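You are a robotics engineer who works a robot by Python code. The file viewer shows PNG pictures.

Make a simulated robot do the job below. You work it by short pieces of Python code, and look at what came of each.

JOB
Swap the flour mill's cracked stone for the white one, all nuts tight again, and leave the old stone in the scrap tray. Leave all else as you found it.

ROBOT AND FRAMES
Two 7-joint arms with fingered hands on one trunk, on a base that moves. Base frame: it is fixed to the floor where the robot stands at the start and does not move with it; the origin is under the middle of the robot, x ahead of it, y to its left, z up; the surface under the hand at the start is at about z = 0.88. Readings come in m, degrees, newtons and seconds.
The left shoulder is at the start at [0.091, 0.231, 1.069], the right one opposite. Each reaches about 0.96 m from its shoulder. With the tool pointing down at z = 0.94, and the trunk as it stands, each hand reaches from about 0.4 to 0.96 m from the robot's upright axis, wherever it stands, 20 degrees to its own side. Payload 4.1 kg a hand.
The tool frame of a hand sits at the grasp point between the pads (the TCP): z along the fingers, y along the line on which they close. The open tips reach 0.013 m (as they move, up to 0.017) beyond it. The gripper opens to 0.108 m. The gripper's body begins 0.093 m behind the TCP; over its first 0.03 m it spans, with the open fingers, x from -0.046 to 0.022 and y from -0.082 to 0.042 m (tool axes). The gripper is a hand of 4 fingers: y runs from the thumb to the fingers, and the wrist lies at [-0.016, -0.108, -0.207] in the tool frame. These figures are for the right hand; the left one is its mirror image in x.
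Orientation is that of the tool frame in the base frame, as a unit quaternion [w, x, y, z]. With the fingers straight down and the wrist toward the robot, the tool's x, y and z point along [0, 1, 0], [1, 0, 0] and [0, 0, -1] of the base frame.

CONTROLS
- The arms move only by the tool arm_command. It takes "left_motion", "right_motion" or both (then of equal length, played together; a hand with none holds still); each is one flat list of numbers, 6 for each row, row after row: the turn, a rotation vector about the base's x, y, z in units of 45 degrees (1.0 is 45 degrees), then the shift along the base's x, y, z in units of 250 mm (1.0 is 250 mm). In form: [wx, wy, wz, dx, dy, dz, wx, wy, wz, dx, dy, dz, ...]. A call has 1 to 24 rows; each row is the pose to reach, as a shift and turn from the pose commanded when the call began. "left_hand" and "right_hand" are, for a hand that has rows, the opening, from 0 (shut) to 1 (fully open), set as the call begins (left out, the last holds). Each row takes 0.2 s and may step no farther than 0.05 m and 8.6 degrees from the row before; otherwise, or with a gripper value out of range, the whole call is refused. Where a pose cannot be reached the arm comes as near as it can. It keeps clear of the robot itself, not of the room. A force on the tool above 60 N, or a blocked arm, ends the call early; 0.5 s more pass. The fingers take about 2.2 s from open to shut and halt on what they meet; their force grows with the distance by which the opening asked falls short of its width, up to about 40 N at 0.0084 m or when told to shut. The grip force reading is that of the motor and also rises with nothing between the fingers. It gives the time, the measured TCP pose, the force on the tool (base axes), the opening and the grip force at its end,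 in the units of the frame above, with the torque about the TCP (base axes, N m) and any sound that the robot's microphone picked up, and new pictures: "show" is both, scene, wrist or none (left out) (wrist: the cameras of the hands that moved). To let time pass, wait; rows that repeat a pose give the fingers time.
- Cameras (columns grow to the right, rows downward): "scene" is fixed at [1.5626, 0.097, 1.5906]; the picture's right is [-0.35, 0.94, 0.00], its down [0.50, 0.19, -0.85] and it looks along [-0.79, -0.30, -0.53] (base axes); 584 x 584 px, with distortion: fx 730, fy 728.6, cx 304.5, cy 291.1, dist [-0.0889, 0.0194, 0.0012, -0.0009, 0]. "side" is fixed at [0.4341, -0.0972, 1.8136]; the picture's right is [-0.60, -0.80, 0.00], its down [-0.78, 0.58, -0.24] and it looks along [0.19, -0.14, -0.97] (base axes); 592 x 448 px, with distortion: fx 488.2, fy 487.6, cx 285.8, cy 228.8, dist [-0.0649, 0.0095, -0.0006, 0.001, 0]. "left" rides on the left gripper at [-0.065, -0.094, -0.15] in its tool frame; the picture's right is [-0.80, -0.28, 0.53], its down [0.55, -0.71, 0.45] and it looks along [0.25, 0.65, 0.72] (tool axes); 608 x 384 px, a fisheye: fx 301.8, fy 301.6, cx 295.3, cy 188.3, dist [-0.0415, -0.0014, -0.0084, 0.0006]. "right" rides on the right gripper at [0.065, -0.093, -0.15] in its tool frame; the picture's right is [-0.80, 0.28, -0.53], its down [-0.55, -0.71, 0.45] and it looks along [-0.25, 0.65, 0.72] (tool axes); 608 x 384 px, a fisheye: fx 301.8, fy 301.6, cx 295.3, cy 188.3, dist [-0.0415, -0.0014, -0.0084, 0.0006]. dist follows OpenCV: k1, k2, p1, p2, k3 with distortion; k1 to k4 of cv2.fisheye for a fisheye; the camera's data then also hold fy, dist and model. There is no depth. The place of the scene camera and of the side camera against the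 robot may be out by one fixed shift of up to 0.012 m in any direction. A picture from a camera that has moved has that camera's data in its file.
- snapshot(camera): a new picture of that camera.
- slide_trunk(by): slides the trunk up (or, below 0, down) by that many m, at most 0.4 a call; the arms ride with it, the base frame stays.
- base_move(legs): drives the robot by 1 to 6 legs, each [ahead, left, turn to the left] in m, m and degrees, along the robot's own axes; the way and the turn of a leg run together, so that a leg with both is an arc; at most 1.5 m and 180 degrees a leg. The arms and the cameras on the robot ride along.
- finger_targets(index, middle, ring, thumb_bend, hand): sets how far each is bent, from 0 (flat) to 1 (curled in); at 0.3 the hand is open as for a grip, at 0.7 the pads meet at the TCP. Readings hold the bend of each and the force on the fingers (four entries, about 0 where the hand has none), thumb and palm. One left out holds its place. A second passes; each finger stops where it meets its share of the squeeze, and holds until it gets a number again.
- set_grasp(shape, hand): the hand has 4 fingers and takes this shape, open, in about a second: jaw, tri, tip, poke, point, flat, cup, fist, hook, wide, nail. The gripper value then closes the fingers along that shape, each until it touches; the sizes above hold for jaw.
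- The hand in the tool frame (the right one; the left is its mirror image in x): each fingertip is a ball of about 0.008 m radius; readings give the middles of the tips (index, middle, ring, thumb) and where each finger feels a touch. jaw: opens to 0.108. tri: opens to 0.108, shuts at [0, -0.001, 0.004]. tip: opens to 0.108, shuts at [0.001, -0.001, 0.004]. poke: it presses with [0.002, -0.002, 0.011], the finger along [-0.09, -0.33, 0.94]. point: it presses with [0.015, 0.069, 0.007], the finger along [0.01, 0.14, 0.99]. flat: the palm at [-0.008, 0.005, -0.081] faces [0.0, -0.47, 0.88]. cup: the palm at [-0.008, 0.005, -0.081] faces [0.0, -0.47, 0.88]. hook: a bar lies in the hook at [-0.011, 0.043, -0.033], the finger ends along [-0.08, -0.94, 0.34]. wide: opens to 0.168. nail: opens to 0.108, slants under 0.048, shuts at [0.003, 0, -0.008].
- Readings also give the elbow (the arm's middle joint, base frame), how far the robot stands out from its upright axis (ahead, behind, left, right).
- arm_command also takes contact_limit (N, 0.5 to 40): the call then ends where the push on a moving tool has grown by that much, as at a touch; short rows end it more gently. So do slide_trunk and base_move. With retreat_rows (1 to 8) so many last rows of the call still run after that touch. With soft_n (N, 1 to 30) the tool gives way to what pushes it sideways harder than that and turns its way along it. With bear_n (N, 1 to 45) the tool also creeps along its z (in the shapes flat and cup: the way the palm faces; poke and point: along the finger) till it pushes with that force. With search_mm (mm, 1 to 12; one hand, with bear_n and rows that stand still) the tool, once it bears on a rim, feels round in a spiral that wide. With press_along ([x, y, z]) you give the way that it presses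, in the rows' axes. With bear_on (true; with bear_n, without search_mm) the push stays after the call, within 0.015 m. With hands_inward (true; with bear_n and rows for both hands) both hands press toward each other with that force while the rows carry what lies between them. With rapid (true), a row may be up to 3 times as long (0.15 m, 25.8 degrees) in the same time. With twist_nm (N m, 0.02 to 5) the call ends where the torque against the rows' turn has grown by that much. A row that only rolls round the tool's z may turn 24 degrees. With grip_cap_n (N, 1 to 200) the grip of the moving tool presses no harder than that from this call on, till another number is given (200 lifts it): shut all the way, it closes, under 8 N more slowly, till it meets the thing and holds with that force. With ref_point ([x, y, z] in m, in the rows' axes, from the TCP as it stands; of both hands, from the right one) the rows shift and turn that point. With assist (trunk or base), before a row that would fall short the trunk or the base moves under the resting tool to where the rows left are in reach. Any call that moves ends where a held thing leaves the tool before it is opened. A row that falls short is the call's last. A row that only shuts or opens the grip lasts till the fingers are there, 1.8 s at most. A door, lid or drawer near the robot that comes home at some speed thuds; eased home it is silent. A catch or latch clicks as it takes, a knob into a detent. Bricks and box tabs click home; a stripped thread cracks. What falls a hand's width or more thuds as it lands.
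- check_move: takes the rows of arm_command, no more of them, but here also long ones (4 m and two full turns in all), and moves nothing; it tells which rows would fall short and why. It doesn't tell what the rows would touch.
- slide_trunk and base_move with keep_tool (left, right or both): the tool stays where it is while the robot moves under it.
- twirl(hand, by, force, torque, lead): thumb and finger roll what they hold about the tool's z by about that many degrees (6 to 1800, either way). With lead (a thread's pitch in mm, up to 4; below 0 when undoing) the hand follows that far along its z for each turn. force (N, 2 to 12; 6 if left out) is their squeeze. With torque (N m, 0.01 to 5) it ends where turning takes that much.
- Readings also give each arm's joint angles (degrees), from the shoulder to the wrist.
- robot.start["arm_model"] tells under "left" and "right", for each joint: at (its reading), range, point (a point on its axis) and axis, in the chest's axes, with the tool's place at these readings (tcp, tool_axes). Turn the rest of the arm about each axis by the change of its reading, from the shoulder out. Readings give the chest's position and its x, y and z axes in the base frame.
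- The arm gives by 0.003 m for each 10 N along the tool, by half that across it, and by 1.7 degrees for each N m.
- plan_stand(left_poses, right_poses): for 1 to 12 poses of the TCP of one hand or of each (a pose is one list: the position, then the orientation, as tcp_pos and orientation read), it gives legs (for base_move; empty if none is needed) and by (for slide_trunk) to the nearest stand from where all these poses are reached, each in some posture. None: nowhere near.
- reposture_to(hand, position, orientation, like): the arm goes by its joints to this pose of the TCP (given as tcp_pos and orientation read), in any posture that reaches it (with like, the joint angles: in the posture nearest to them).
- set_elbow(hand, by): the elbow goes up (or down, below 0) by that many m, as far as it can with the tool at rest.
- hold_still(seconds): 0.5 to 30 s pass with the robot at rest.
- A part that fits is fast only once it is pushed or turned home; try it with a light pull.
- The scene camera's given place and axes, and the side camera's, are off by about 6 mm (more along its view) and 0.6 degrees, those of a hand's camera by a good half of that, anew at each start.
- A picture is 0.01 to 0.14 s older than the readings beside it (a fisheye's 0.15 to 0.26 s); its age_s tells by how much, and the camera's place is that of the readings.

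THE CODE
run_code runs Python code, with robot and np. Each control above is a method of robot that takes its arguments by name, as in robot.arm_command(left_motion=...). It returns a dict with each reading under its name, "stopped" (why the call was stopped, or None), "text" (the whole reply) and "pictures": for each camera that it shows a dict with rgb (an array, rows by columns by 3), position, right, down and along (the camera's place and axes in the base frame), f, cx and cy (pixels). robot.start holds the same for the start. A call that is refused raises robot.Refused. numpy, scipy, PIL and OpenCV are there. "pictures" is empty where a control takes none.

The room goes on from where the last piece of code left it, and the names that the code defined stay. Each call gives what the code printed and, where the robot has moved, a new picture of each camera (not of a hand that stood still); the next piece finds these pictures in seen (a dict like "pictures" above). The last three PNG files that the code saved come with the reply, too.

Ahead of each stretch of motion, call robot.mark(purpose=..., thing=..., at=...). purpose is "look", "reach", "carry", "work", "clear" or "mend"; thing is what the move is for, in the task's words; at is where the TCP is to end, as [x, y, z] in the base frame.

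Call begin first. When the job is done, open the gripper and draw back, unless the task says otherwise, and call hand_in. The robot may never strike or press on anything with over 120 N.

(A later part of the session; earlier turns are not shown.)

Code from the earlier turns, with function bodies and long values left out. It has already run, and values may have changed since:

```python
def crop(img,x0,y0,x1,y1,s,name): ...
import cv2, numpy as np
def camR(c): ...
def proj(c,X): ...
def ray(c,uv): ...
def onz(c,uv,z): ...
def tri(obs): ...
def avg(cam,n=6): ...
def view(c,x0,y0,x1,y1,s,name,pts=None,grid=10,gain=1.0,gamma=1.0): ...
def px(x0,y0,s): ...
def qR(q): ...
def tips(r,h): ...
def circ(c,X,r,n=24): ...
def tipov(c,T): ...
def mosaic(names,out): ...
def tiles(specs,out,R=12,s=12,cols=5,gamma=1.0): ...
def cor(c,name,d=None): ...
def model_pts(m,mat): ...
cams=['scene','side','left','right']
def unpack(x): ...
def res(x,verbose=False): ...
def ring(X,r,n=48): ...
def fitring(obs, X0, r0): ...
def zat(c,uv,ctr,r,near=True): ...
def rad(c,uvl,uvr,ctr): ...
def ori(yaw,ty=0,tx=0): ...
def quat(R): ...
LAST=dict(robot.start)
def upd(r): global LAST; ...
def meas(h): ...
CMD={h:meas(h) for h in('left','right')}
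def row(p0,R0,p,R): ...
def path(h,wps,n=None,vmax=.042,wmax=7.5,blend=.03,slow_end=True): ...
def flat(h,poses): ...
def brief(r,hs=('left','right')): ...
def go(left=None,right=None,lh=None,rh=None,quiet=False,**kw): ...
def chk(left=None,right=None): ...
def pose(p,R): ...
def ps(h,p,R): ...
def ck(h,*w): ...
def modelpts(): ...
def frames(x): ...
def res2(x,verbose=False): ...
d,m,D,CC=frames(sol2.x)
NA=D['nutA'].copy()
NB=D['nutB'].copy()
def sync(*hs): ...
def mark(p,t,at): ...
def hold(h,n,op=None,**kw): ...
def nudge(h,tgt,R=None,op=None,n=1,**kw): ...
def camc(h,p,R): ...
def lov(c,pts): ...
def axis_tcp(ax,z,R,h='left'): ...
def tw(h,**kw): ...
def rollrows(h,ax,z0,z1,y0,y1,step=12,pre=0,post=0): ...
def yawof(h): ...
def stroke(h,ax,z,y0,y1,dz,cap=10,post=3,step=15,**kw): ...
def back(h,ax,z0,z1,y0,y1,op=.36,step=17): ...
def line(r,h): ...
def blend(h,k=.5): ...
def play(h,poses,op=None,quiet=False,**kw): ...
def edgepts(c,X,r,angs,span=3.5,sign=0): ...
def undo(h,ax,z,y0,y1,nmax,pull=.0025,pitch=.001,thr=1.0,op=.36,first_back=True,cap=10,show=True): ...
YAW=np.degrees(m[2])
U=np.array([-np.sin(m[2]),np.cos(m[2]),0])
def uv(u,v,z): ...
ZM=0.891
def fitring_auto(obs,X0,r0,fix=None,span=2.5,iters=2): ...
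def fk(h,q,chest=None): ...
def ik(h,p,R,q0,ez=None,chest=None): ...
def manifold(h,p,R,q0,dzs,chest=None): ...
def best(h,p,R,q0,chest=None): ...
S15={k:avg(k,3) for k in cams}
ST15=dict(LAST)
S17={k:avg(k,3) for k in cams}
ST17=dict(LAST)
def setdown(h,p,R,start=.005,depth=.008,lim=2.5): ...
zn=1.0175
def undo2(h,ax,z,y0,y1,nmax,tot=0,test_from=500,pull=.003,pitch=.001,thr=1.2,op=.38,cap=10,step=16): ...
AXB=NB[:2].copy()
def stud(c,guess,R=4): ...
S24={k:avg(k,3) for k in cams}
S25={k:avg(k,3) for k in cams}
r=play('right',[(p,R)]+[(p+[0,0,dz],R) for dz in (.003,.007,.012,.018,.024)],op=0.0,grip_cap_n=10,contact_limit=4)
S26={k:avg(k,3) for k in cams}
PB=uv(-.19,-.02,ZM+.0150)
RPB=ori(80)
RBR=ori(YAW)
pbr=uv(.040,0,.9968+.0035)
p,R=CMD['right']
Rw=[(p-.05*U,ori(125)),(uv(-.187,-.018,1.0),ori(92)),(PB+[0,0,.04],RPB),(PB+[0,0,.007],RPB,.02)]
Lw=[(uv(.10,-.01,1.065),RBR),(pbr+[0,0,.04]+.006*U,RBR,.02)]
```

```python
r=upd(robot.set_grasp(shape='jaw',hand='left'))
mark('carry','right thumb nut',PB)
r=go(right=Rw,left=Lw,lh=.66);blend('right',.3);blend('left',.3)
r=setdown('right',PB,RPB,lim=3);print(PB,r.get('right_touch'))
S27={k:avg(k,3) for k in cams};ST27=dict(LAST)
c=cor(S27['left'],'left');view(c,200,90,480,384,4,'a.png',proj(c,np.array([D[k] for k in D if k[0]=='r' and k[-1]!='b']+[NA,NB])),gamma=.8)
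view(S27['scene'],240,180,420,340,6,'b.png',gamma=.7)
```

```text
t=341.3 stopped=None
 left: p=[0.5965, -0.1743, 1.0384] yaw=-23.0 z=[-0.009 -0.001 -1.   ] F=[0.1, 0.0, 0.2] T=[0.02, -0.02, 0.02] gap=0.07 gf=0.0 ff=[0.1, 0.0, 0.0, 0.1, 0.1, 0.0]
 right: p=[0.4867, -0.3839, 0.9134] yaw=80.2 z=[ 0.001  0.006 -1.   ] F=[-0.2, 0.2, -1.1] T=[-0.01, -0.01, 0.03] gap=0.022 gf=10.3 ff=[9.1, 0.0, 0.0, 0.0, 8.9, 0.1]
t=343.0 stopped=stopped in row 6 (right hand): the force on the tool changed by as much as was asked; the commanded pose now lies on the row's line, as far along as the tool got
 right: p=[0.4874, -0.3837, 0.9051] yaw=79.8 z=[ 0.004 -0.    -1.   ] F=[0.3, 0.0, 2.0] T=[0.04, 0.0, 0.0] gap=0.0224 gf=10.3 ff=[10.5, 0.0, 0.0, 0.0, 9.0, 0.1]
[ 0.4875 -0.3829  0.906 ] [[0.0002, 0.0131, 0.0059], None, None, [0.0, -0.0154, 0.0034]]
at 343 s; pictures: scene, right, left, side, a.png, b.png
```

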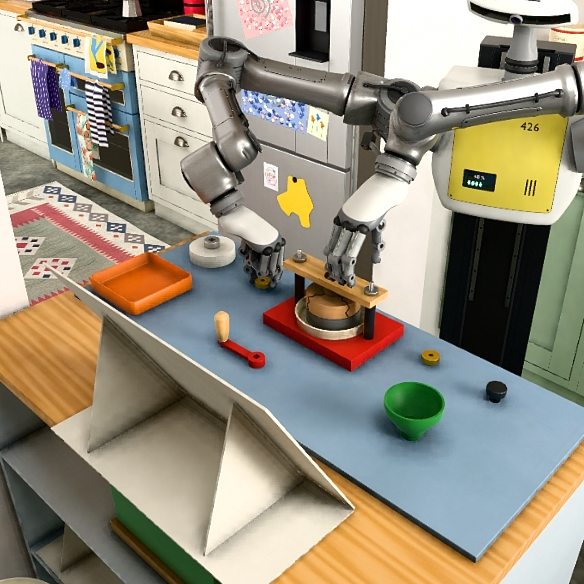

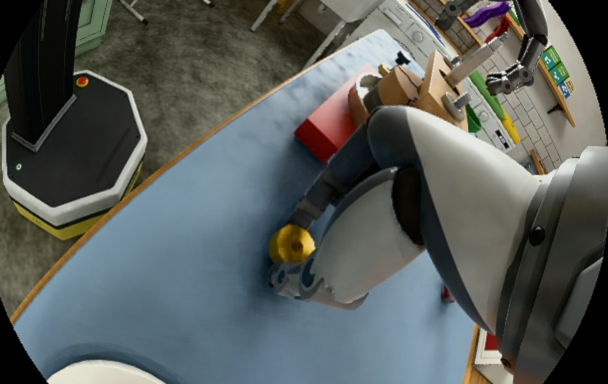

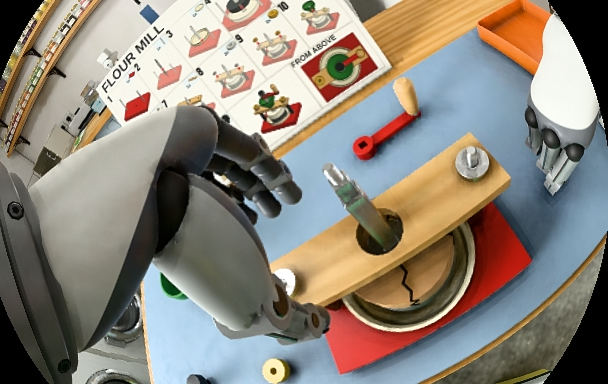

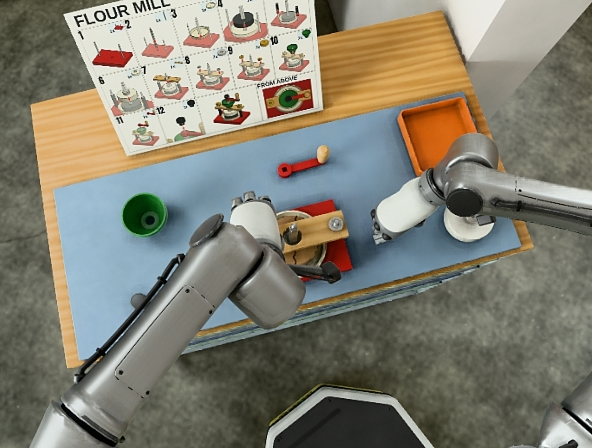

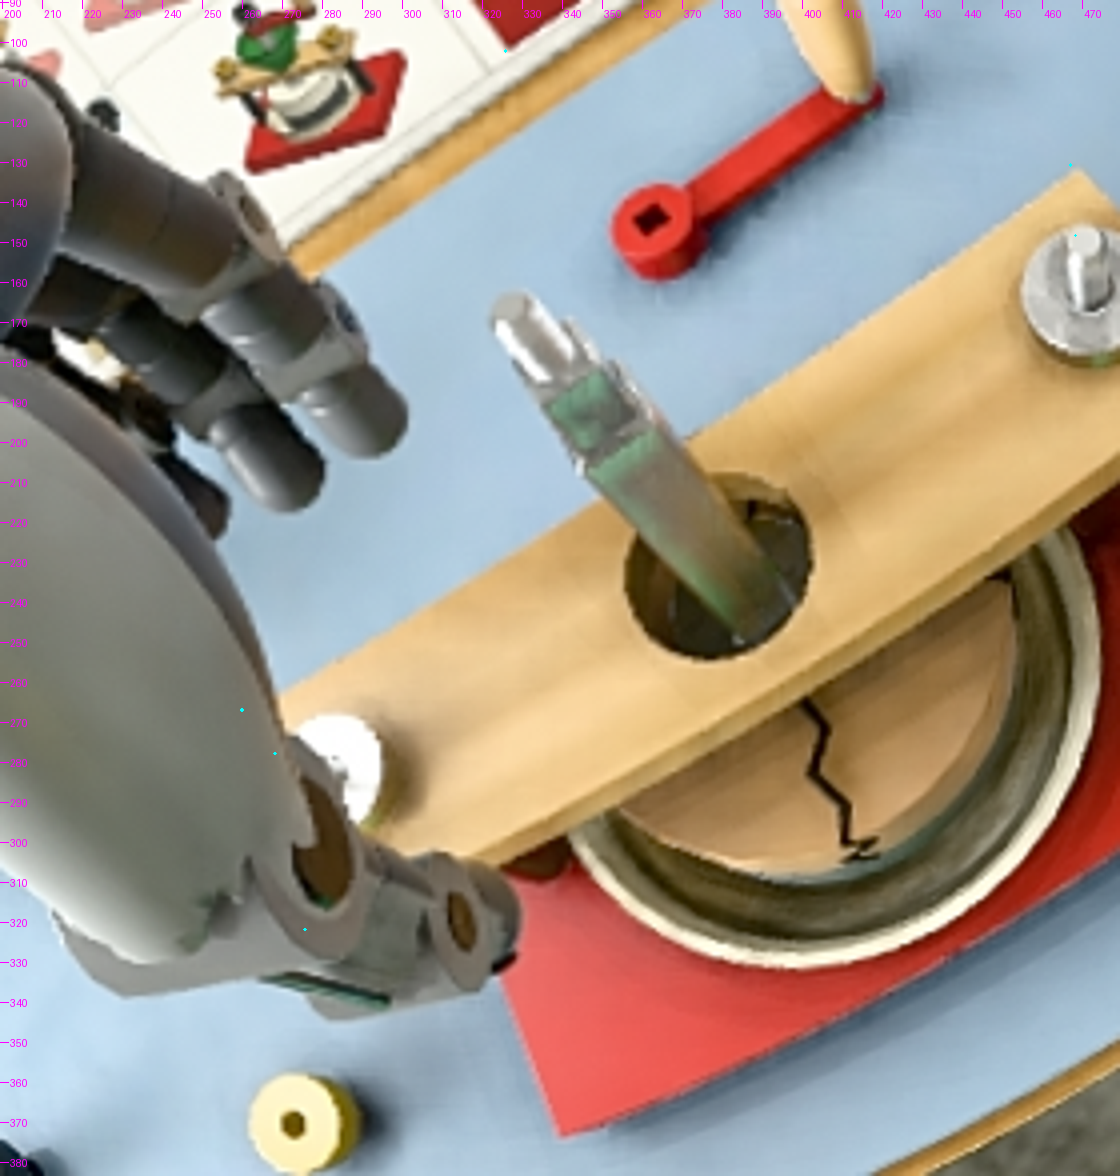

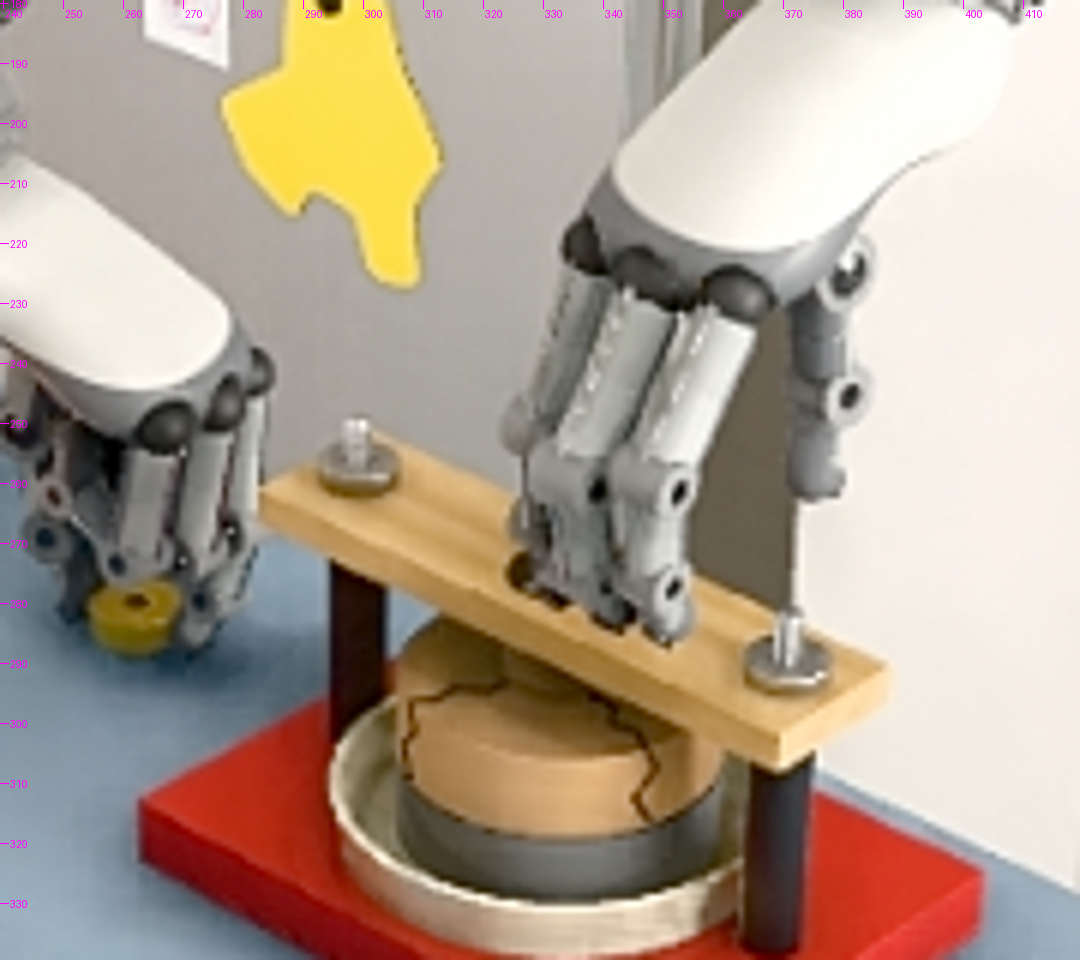

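```python
def intool(st,h,X): return qR(st[h+'_orientation']).inv().apply(np.array(X)-np.array(st[h+'_tcp_pos']))
def onplane_tool(c,uv_,st,h,x):
    p=intool(st,h,c['position']);v=qR(st[h+'_orientation']).inv().apply(ray(c,uv_));return p+v*(x-p[0])/v[0]
a=px(280,200,8);b=px(40,170,5)
cs17=cor(S17['scene'],'scene');cr17=cor(S17['right'],'right')
for nm,u1,u2 in (('PIP',a(487,213),b(257,112)),('DIP',a(583,103),b(121,146))):
    X,e=tri([(cs17,u1),(cr17,u2)]);print(nm,intool(ST17,'left',X),e,onplane_tool(cs17,u1,ST17,'left',.037),onplane_tool(cr17,u2,ST17,'left',.021))
print(ST17['left_bend'],ST17['left_fingertips'])
a=px(190,180,5);c=cor(S15['scene'],'scene')
for nm,u1 in (('PIP',a(733,311)),('DIP',a(797,268)),('MCP',a(708,160))):print(nm,onplane_tool(c,u1,ST15,'left',.037))
print(ST15['left_bend'])
for nm,u1 in (('mid PIP',a(578,300)),('mid DIP',a(571,390))):print(nm,onplane_tool(c,u1,ST15,'left',.018))
for nm,u1 in (('th MCP',a(851,165)),('th IP',a(875,260))):print(nm,onplane_tool(c,u1,ST15,'left',.018))
```

```text
PIP [ 0.0326  0.0155 -0.0323] [array([-1.4,  1.4]), array([-2.6, -0.5])] [ 0.037   0.0162 -0.0366] [ 0.021   0.0205 -0.0369]
DIP [ 0.0277 -0.0115 -0.0468] [array([-1. ,  1.3]), array([-2.1, -0.5])] [ 0.037  -0.006  -0.0539] [ 0.021  -0.0074 -0.0484]
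[0.42, 0.42, 1.0, 0.4] [[-0.0091, 0.0448, 0.0041], [0.0087, 0.046, 0.0044], [0.0276, -0.0037, -0.0712], [0.0052, -0.0473, 0.0033]]
PIP [ 0.037   0.0233 -0.0352]
DIP [ 0.037  -0.0012 -0.0431]
MCP [ 0.037   0.0341 -0.0891]
[0.3, 0.3, 0.95, 0.31]
mid PIP [ 0.018   0.068  -0.0438]
mid DIP [ 0.018   0.0705 -0.0134]
th MCP [ 0.018  -0.0364 -0.0616]
th IP [ 0.018  -0.0481 -0.0248]
at 343 s; pictures: none, as the robot has not moved
```

```python
BPLACE=(np.array([.4872,-.3837,.9055]),RPB)
mark('clear','right thumb nut',uv(-.19,0,1.10))
r=hold('right',1,.42)
p,R=CMD['right'];RS=ori(15,26)
Rw=[(p+[0,0,.04],R,.02),(uv(-.19,0,1.10),RS)]
Lw=[(pbr+[0,0,.02]+.002*U,RBR,.01),(pbr,RBR,.005)]
print(ck('right',*[w[:2] for w in Rw]))
mark('reach','bridge with its washers',pbr)
r=go(right=Rw,left=Lw);blend('right',.3);blend('left',.3);print(pbr,r['right_joint angles'])
S28={k:avg(k,3) for k in cams};ST28=dict(LAST)
view(S28['scene'],270,200,410,340,7,'a.png',gamma=.7)
view(S28['right'],30,100,260,330,4,'b.png',gamma=.7)
```

```text
t=344.6 stopped=None
 right: p=[0.4872, -0.3833, 0.9052] yaw=79.8 z=[ 0.004 -0.002 -1.   ] F=[-0.2, -0.5, -0.1] T=[0.03, -0.03, -0.02] gap=0.0477 gf=0.0 ff=[0.0, 0.1, 0.0, 0.1, 0.0, 0.0]
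every row is in reach
t=347.8 stopped=None
 left: p=[0.594, -0.1794, 0.9989] yaw=-23.0 z=[-0.009 -0.001 -1.   ] F=[-0.2, 0.1, 0.0] T=[0.01, 0.01, 0.03] gap=0.07 gf=0.0 ff=[0.0, 0.0, 0.1, 0.1, 0.1, 0.0]
 right: p=[0.5089, -0.3889, 1.0997] yaw=15.0 z=[-0.115  0.423 -0.899] F=[0.1, 0.5, 0.4] T=[-0.04, 0.01, 0.01] gap=0.0472 gf=0.0 ff=[0.1, 0.1, 0.0, 0.0, 0.0, 0.0]
[ 0.5954 -0.1788  1.0003] [70.0, 111.5, -56.7, 120.5, 127.6, -50.5, 18.1]
at 348 s; pictures: scene, right, left, side, a.png, b.png
```

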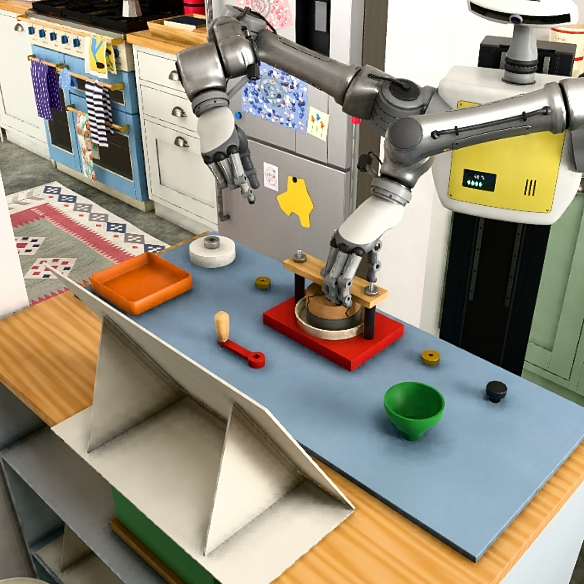

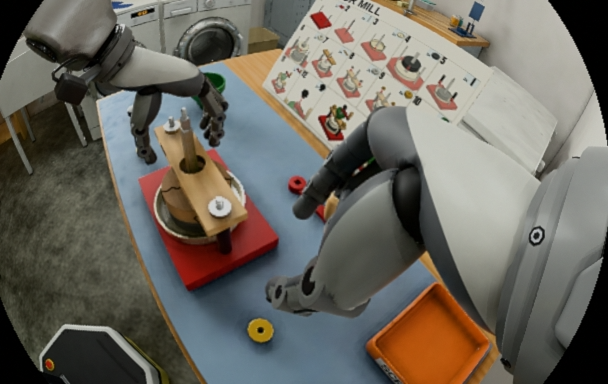

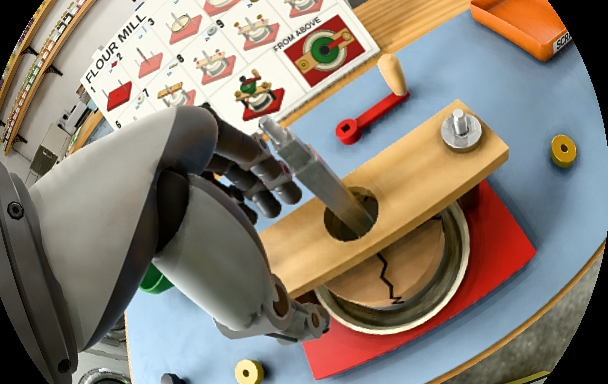

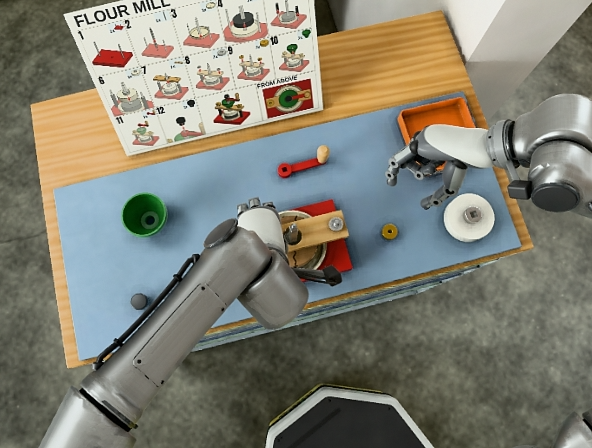

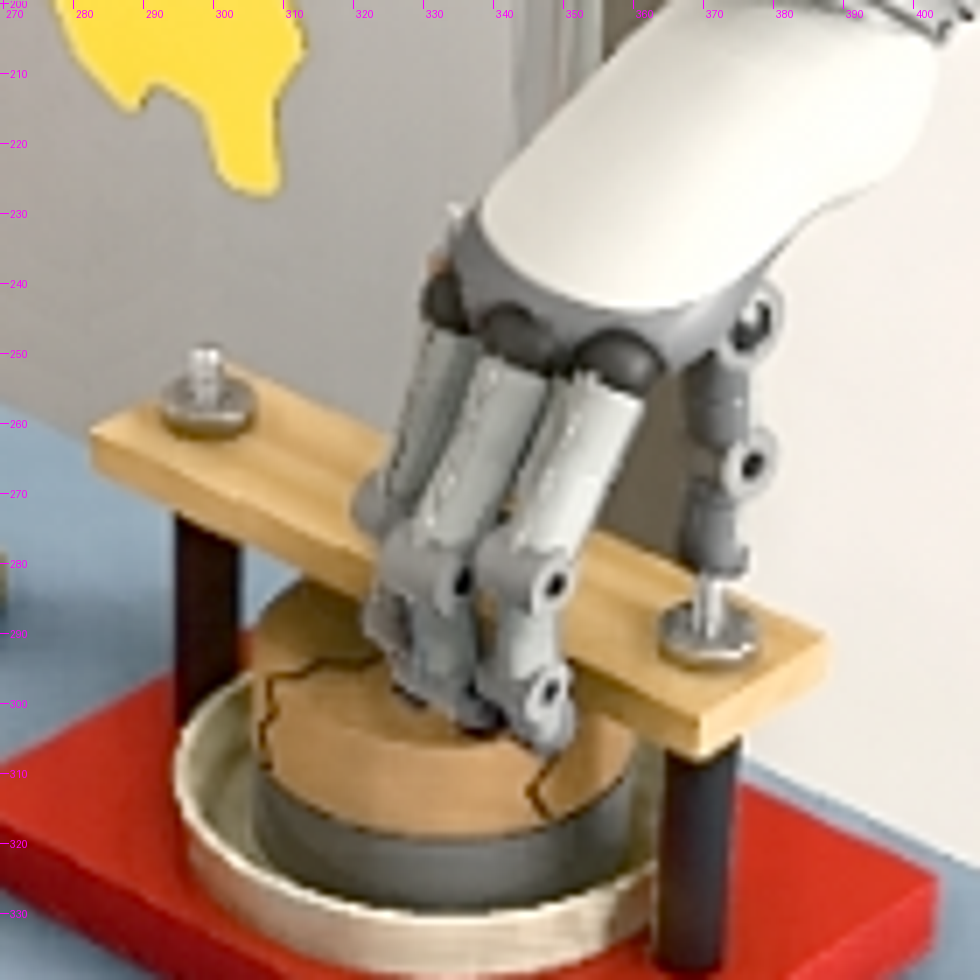

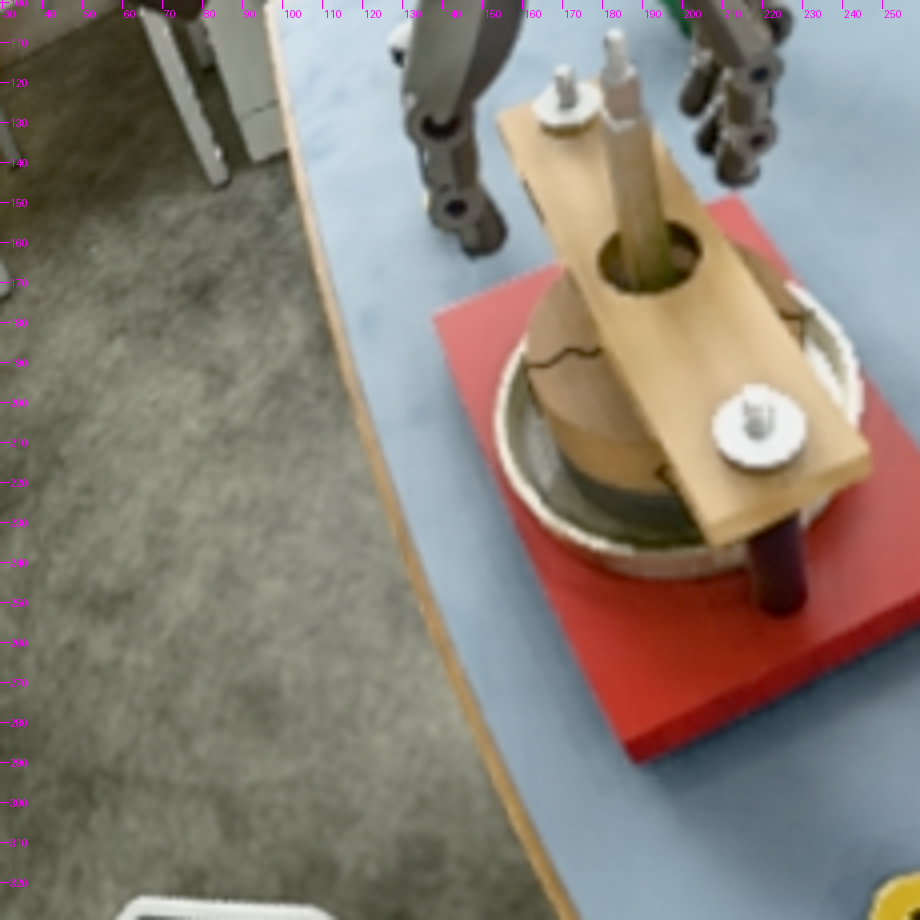

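```python
r=hold('left',5,0.0,grip_cap_n=15);print(r['left_fingertips'],r.get('left_touch'),r.get('left_mean force'))
BR_ON=(CMD['left'],meas('left'));S29={k:avg(k,4) for k in cams};ST29=dict(LAST)
view(S29['left'],250,80,520,340,4,'a.png',gamma=.9)
view(S29['scene'],270,200,410,340,7,'b.png',gamma=.7)
```

```text
t=350.5 stopped=None
 left: p=[0.5944, -0.1793, 0.9991] yaw=-23.0 z=[-0.009 -0.001 -1.   ] F=[1.4, 0.5, -0.1] T=[0.01, 0.02, -0.04] gap=0.0424 gf=15.1 ff=[8.3, 4.8, 2.5, 0.1, 14.1, 0.0]
[[-0.0092, 0.028, 0.0041], [0.0087, 0.0291, 0.0043], [0.0285, 0.0284, 0.0003], [0.0029, -0.0301, 0.003]] [[-0.0087, 0.0235, 0.0037], [0.0091, 0.023, 0.0041], [0.0276, 0.0229, 0.0002], [0.0034, -0.0246, 0.0025]] [0.75, -0.14, 0.12]
at 350 s; pictures: scene, left, side, a.png, b.png
```

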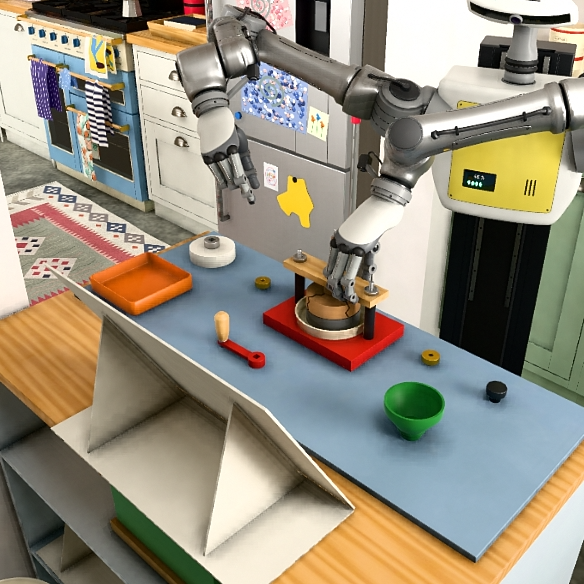

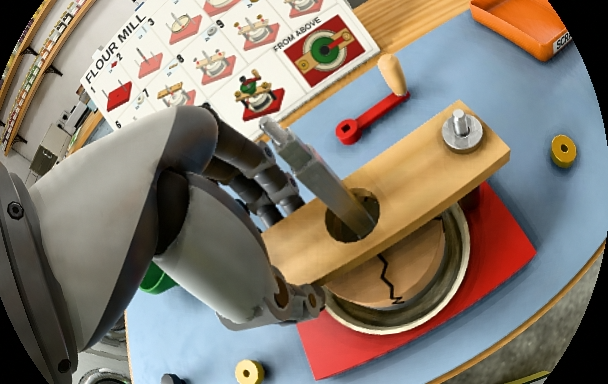

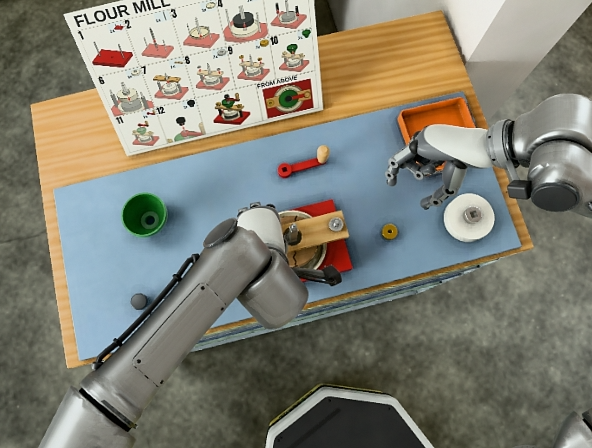

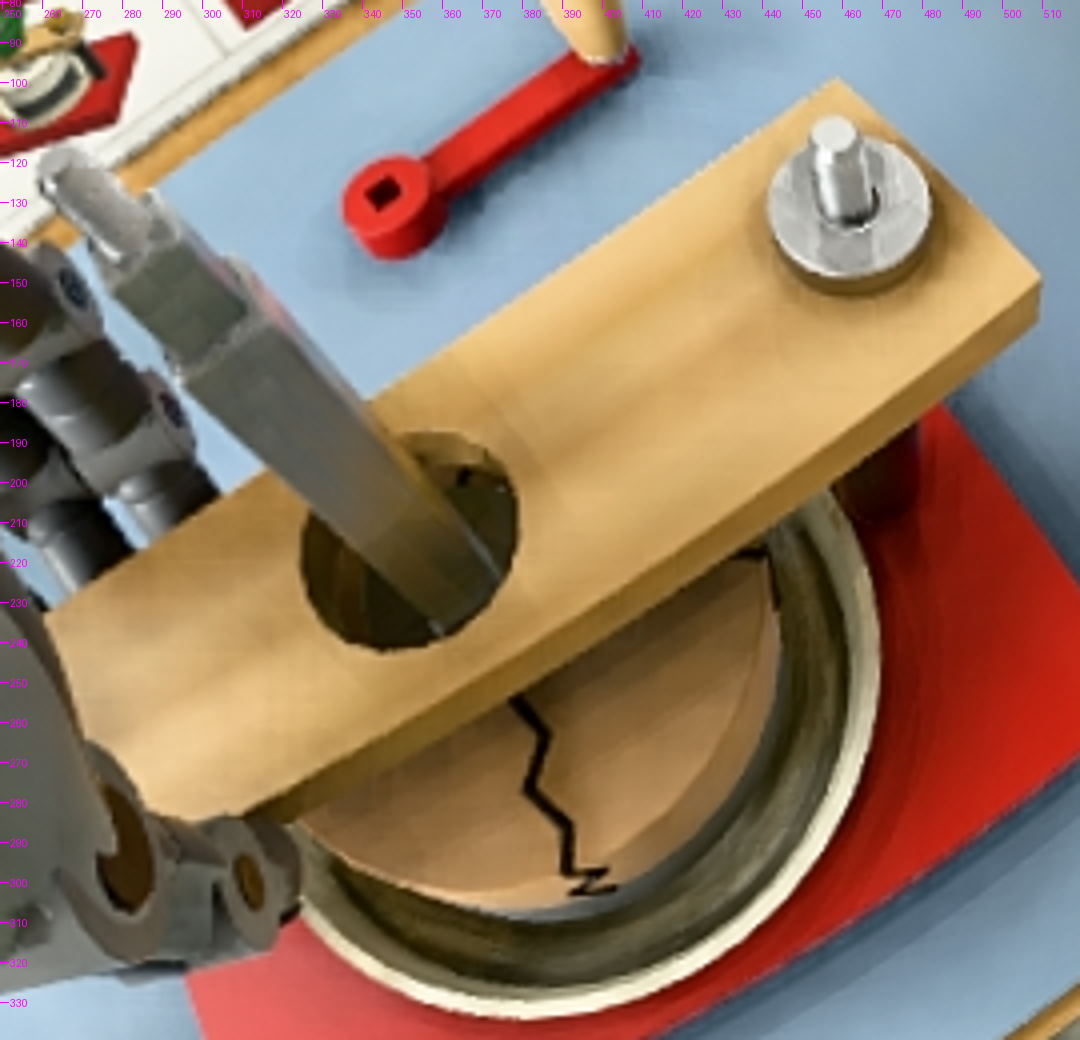

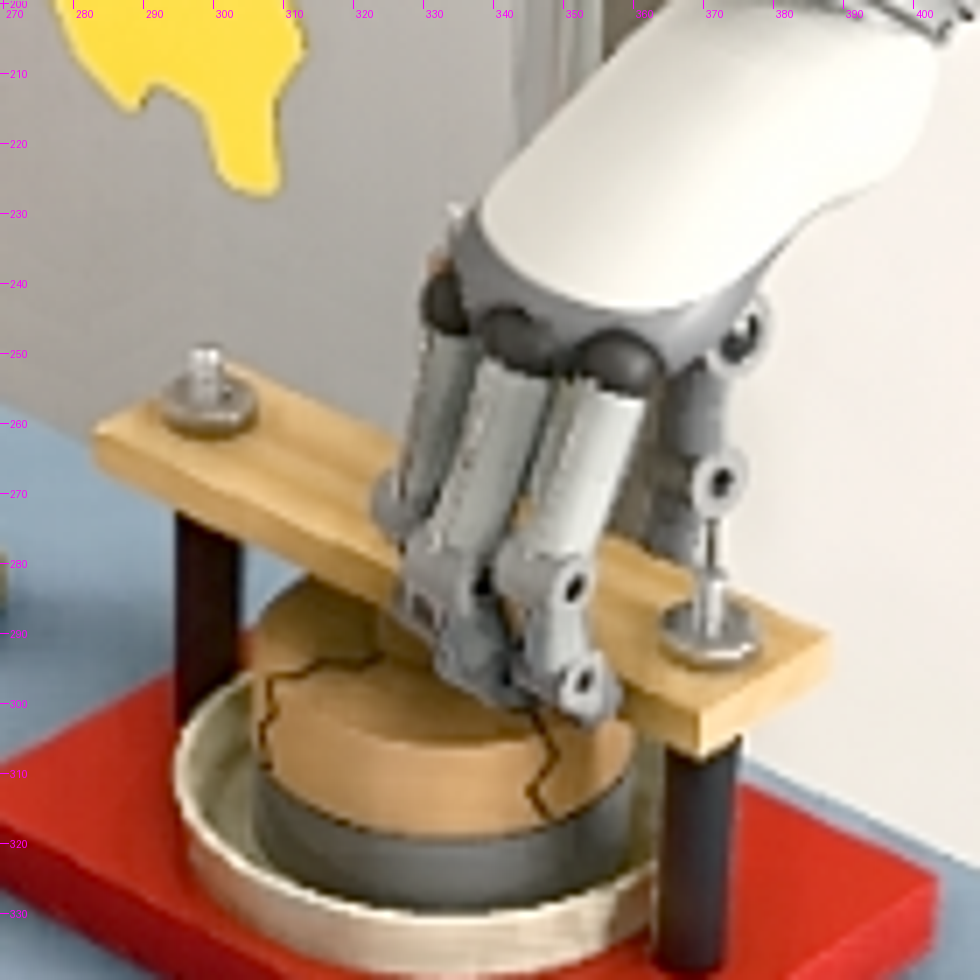

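```python
p,R=CMD['left']
mark('carry','bridge with its washers',p+[0,0,.115])
r=play('left',[(p+[0,0,dz],R) for dz in (.002,.005,.009,.014,.019,.024,.029,.034,.039,.043)],contact_limit=5)
print(r['left_fingertips'])
S30={k:avg(k,4) for k in cams};ST30=dict(LAST)
view(S30['left'],250,80,520,340,4,'a.png',gamma=.9)
view(S30['scene'],270,190,410,330,7,'b.png',gamma=.7)
view(S30['right'],120,70,280,250,6,'c.png',gamma=.9)
```

```text
t=353.0 stopped=None
 left: p=[0.5937, -0.1799, 1.0421] yaw=-23.0 z=[-0.009 -0.001 -1.   ] F=[-0.2, -0.6, -1.4] T=[0.01, 0.0, -0.02] gap=0.0421 gf=15.1 ff=[7.4, 4.7, 2.7, 0.1, 14.9, 0.1]
[[-0.0078, 0.0271, 0.0037], [0.0087, 0.0291, 0.0043], [0.0285, 0.0284, 0.0003], [0.0029, -0.0301, 0.003]]
at 353 s; pictures: scene, left, side, a.png, b.png, c.png
```

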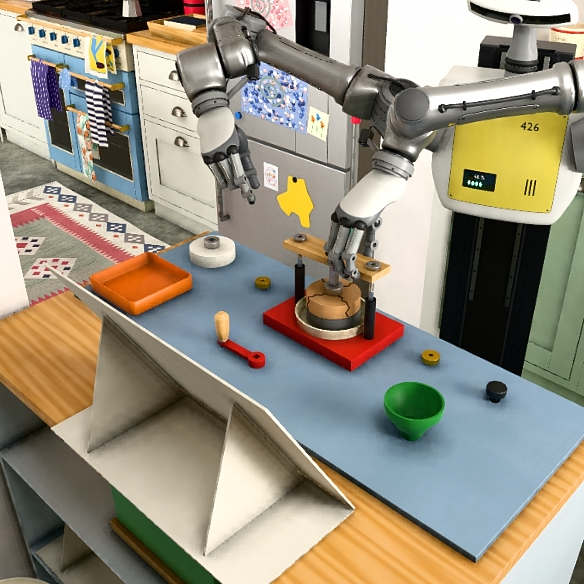

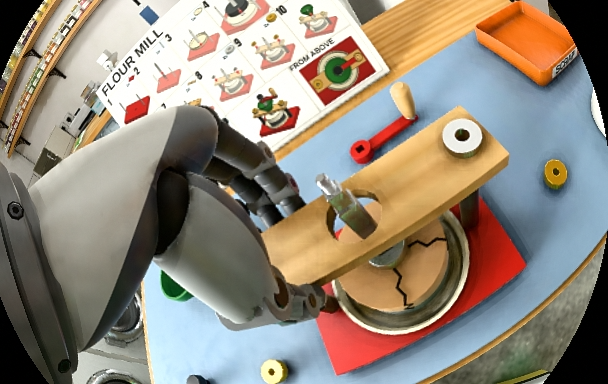

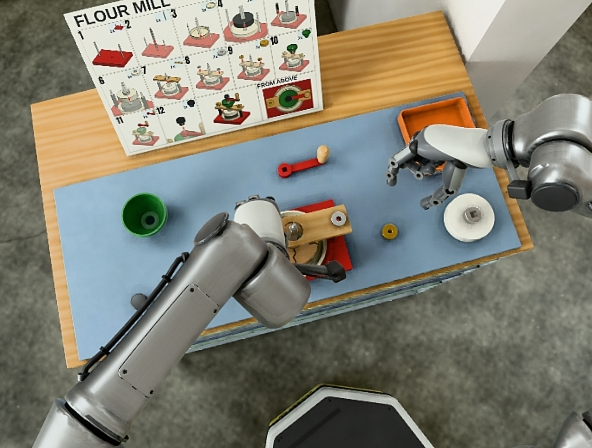

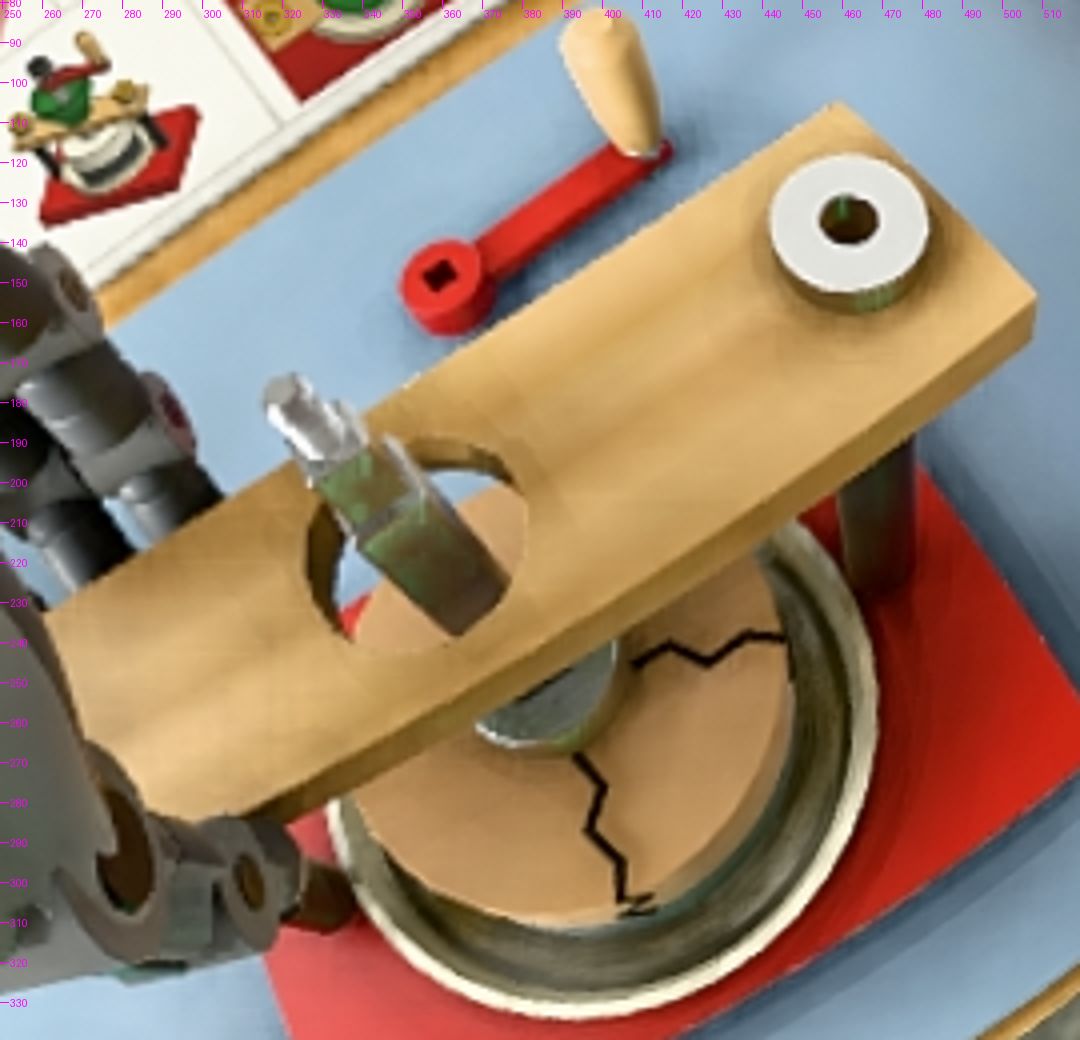

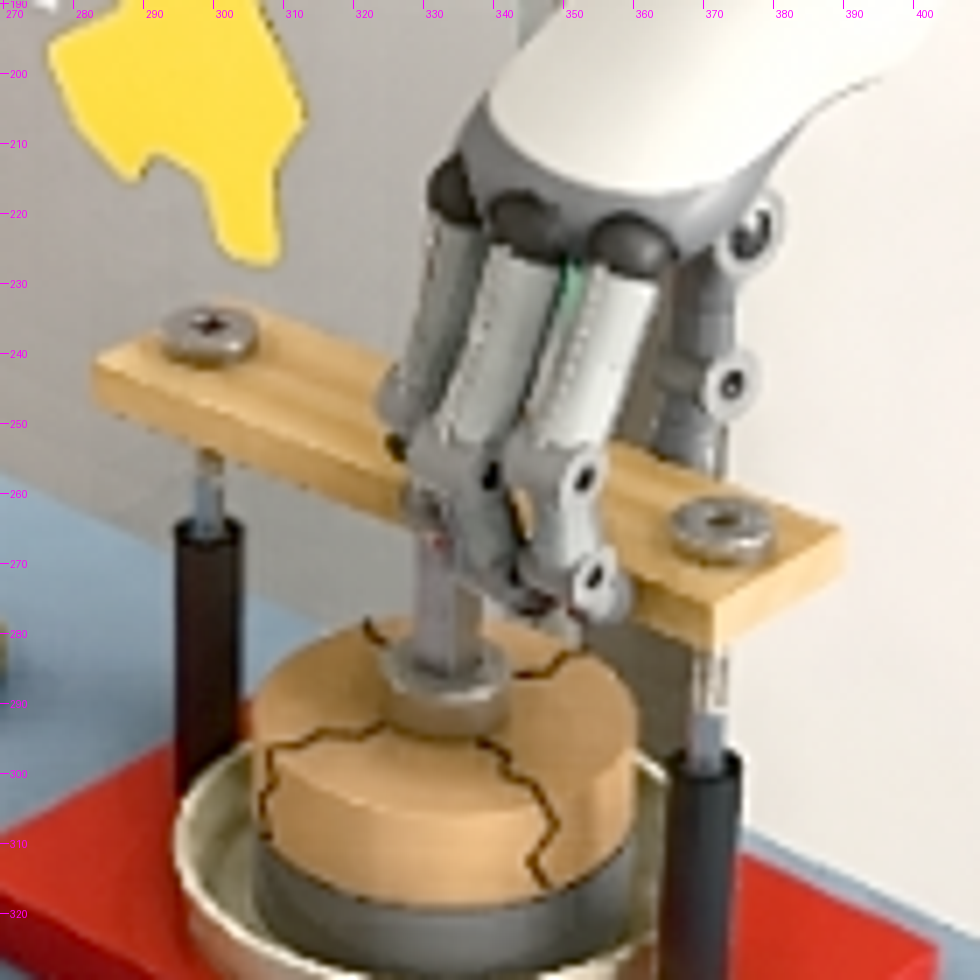

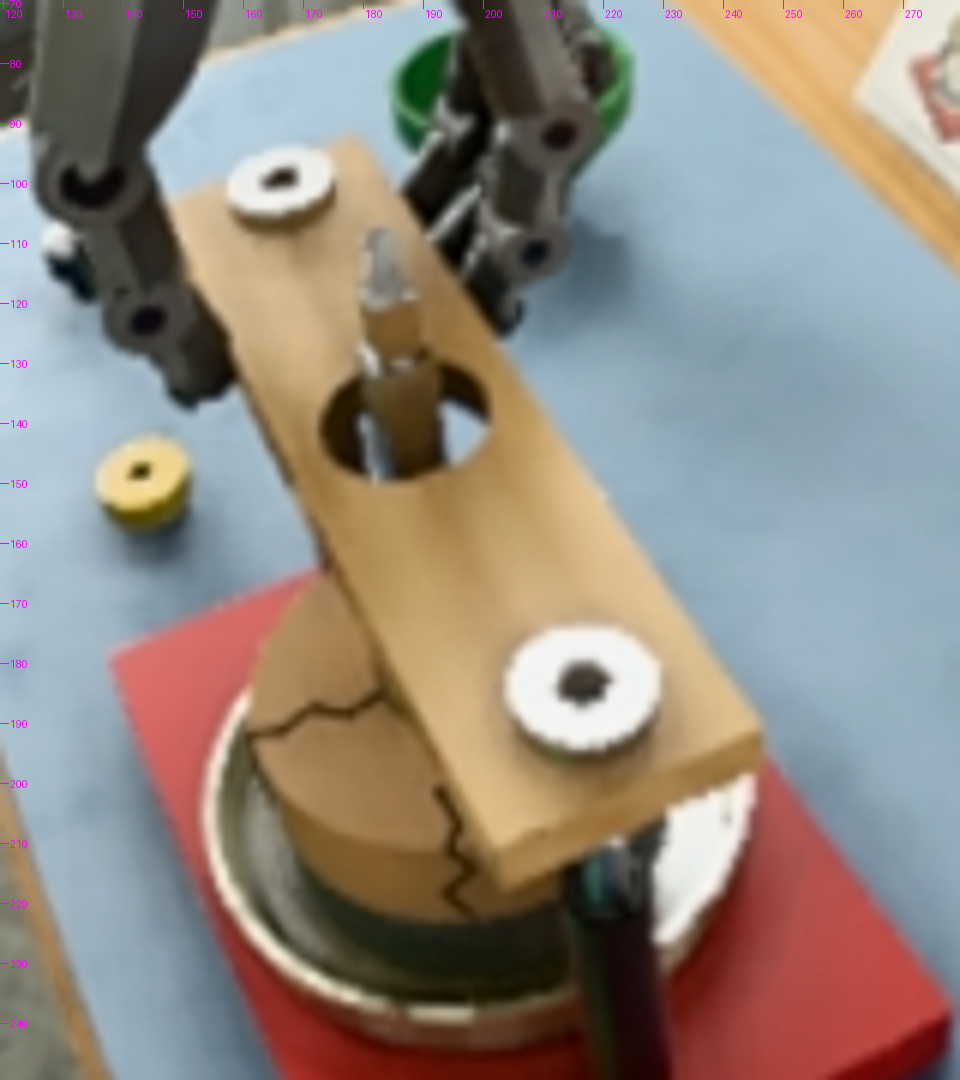

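```python
p,R=CMD['left']
PARK=uv(.25,-.04,1.12)
Lw=[(p+[0,0,.066],R,.018),(p+[0,0,.08],R,.008),(p+[0,0,.08]+.02*U,R,.012),(PARK-.02*U,R,.028),(PARK,R,.012)]
mark('carry','bridge with its washers',PARK)
r=go(left=Lw);blend('left',.2)
r=upd(robot.set_grasp(shape='tri',hand='right'))
S31={k:avg(k,5) for k in cams};ST31=dict(LAST);C31={k:cor(S31[k],k) for k in cams}
view(S31['left'],380,60,608,300,5,'a.png',gamma=.9)
view(S31['side'],255,200,335,285,12,'/tmp/p1.png',gamma=.8);view(S31['side'],445,190,495,240,12,'/tmp/p2.png',gamma=.9);mosaic(['/tmp/p1.png','/tmp/p2.png'],'b.png')
view(S31['right'],140,95,260,255,7,'c.png',gamma=.8)
```

```text
t=356.7 stopped=None
 left: p=[0.6395, 0.0304, 1.1201] yaw=-23.0 z=[-0.009 -0.001 -1.   ] F=[-0.2, -0.1, -0.6] T=[0.0, -0.02, 0.0] gap=0.0416 gf=15.1 ff=[7.3, 4.9, 2.8, 0.1, 14.9, 0.1]
at 358 s; pictures: scene, right, left, side, p2.png, b.png, c.png
```

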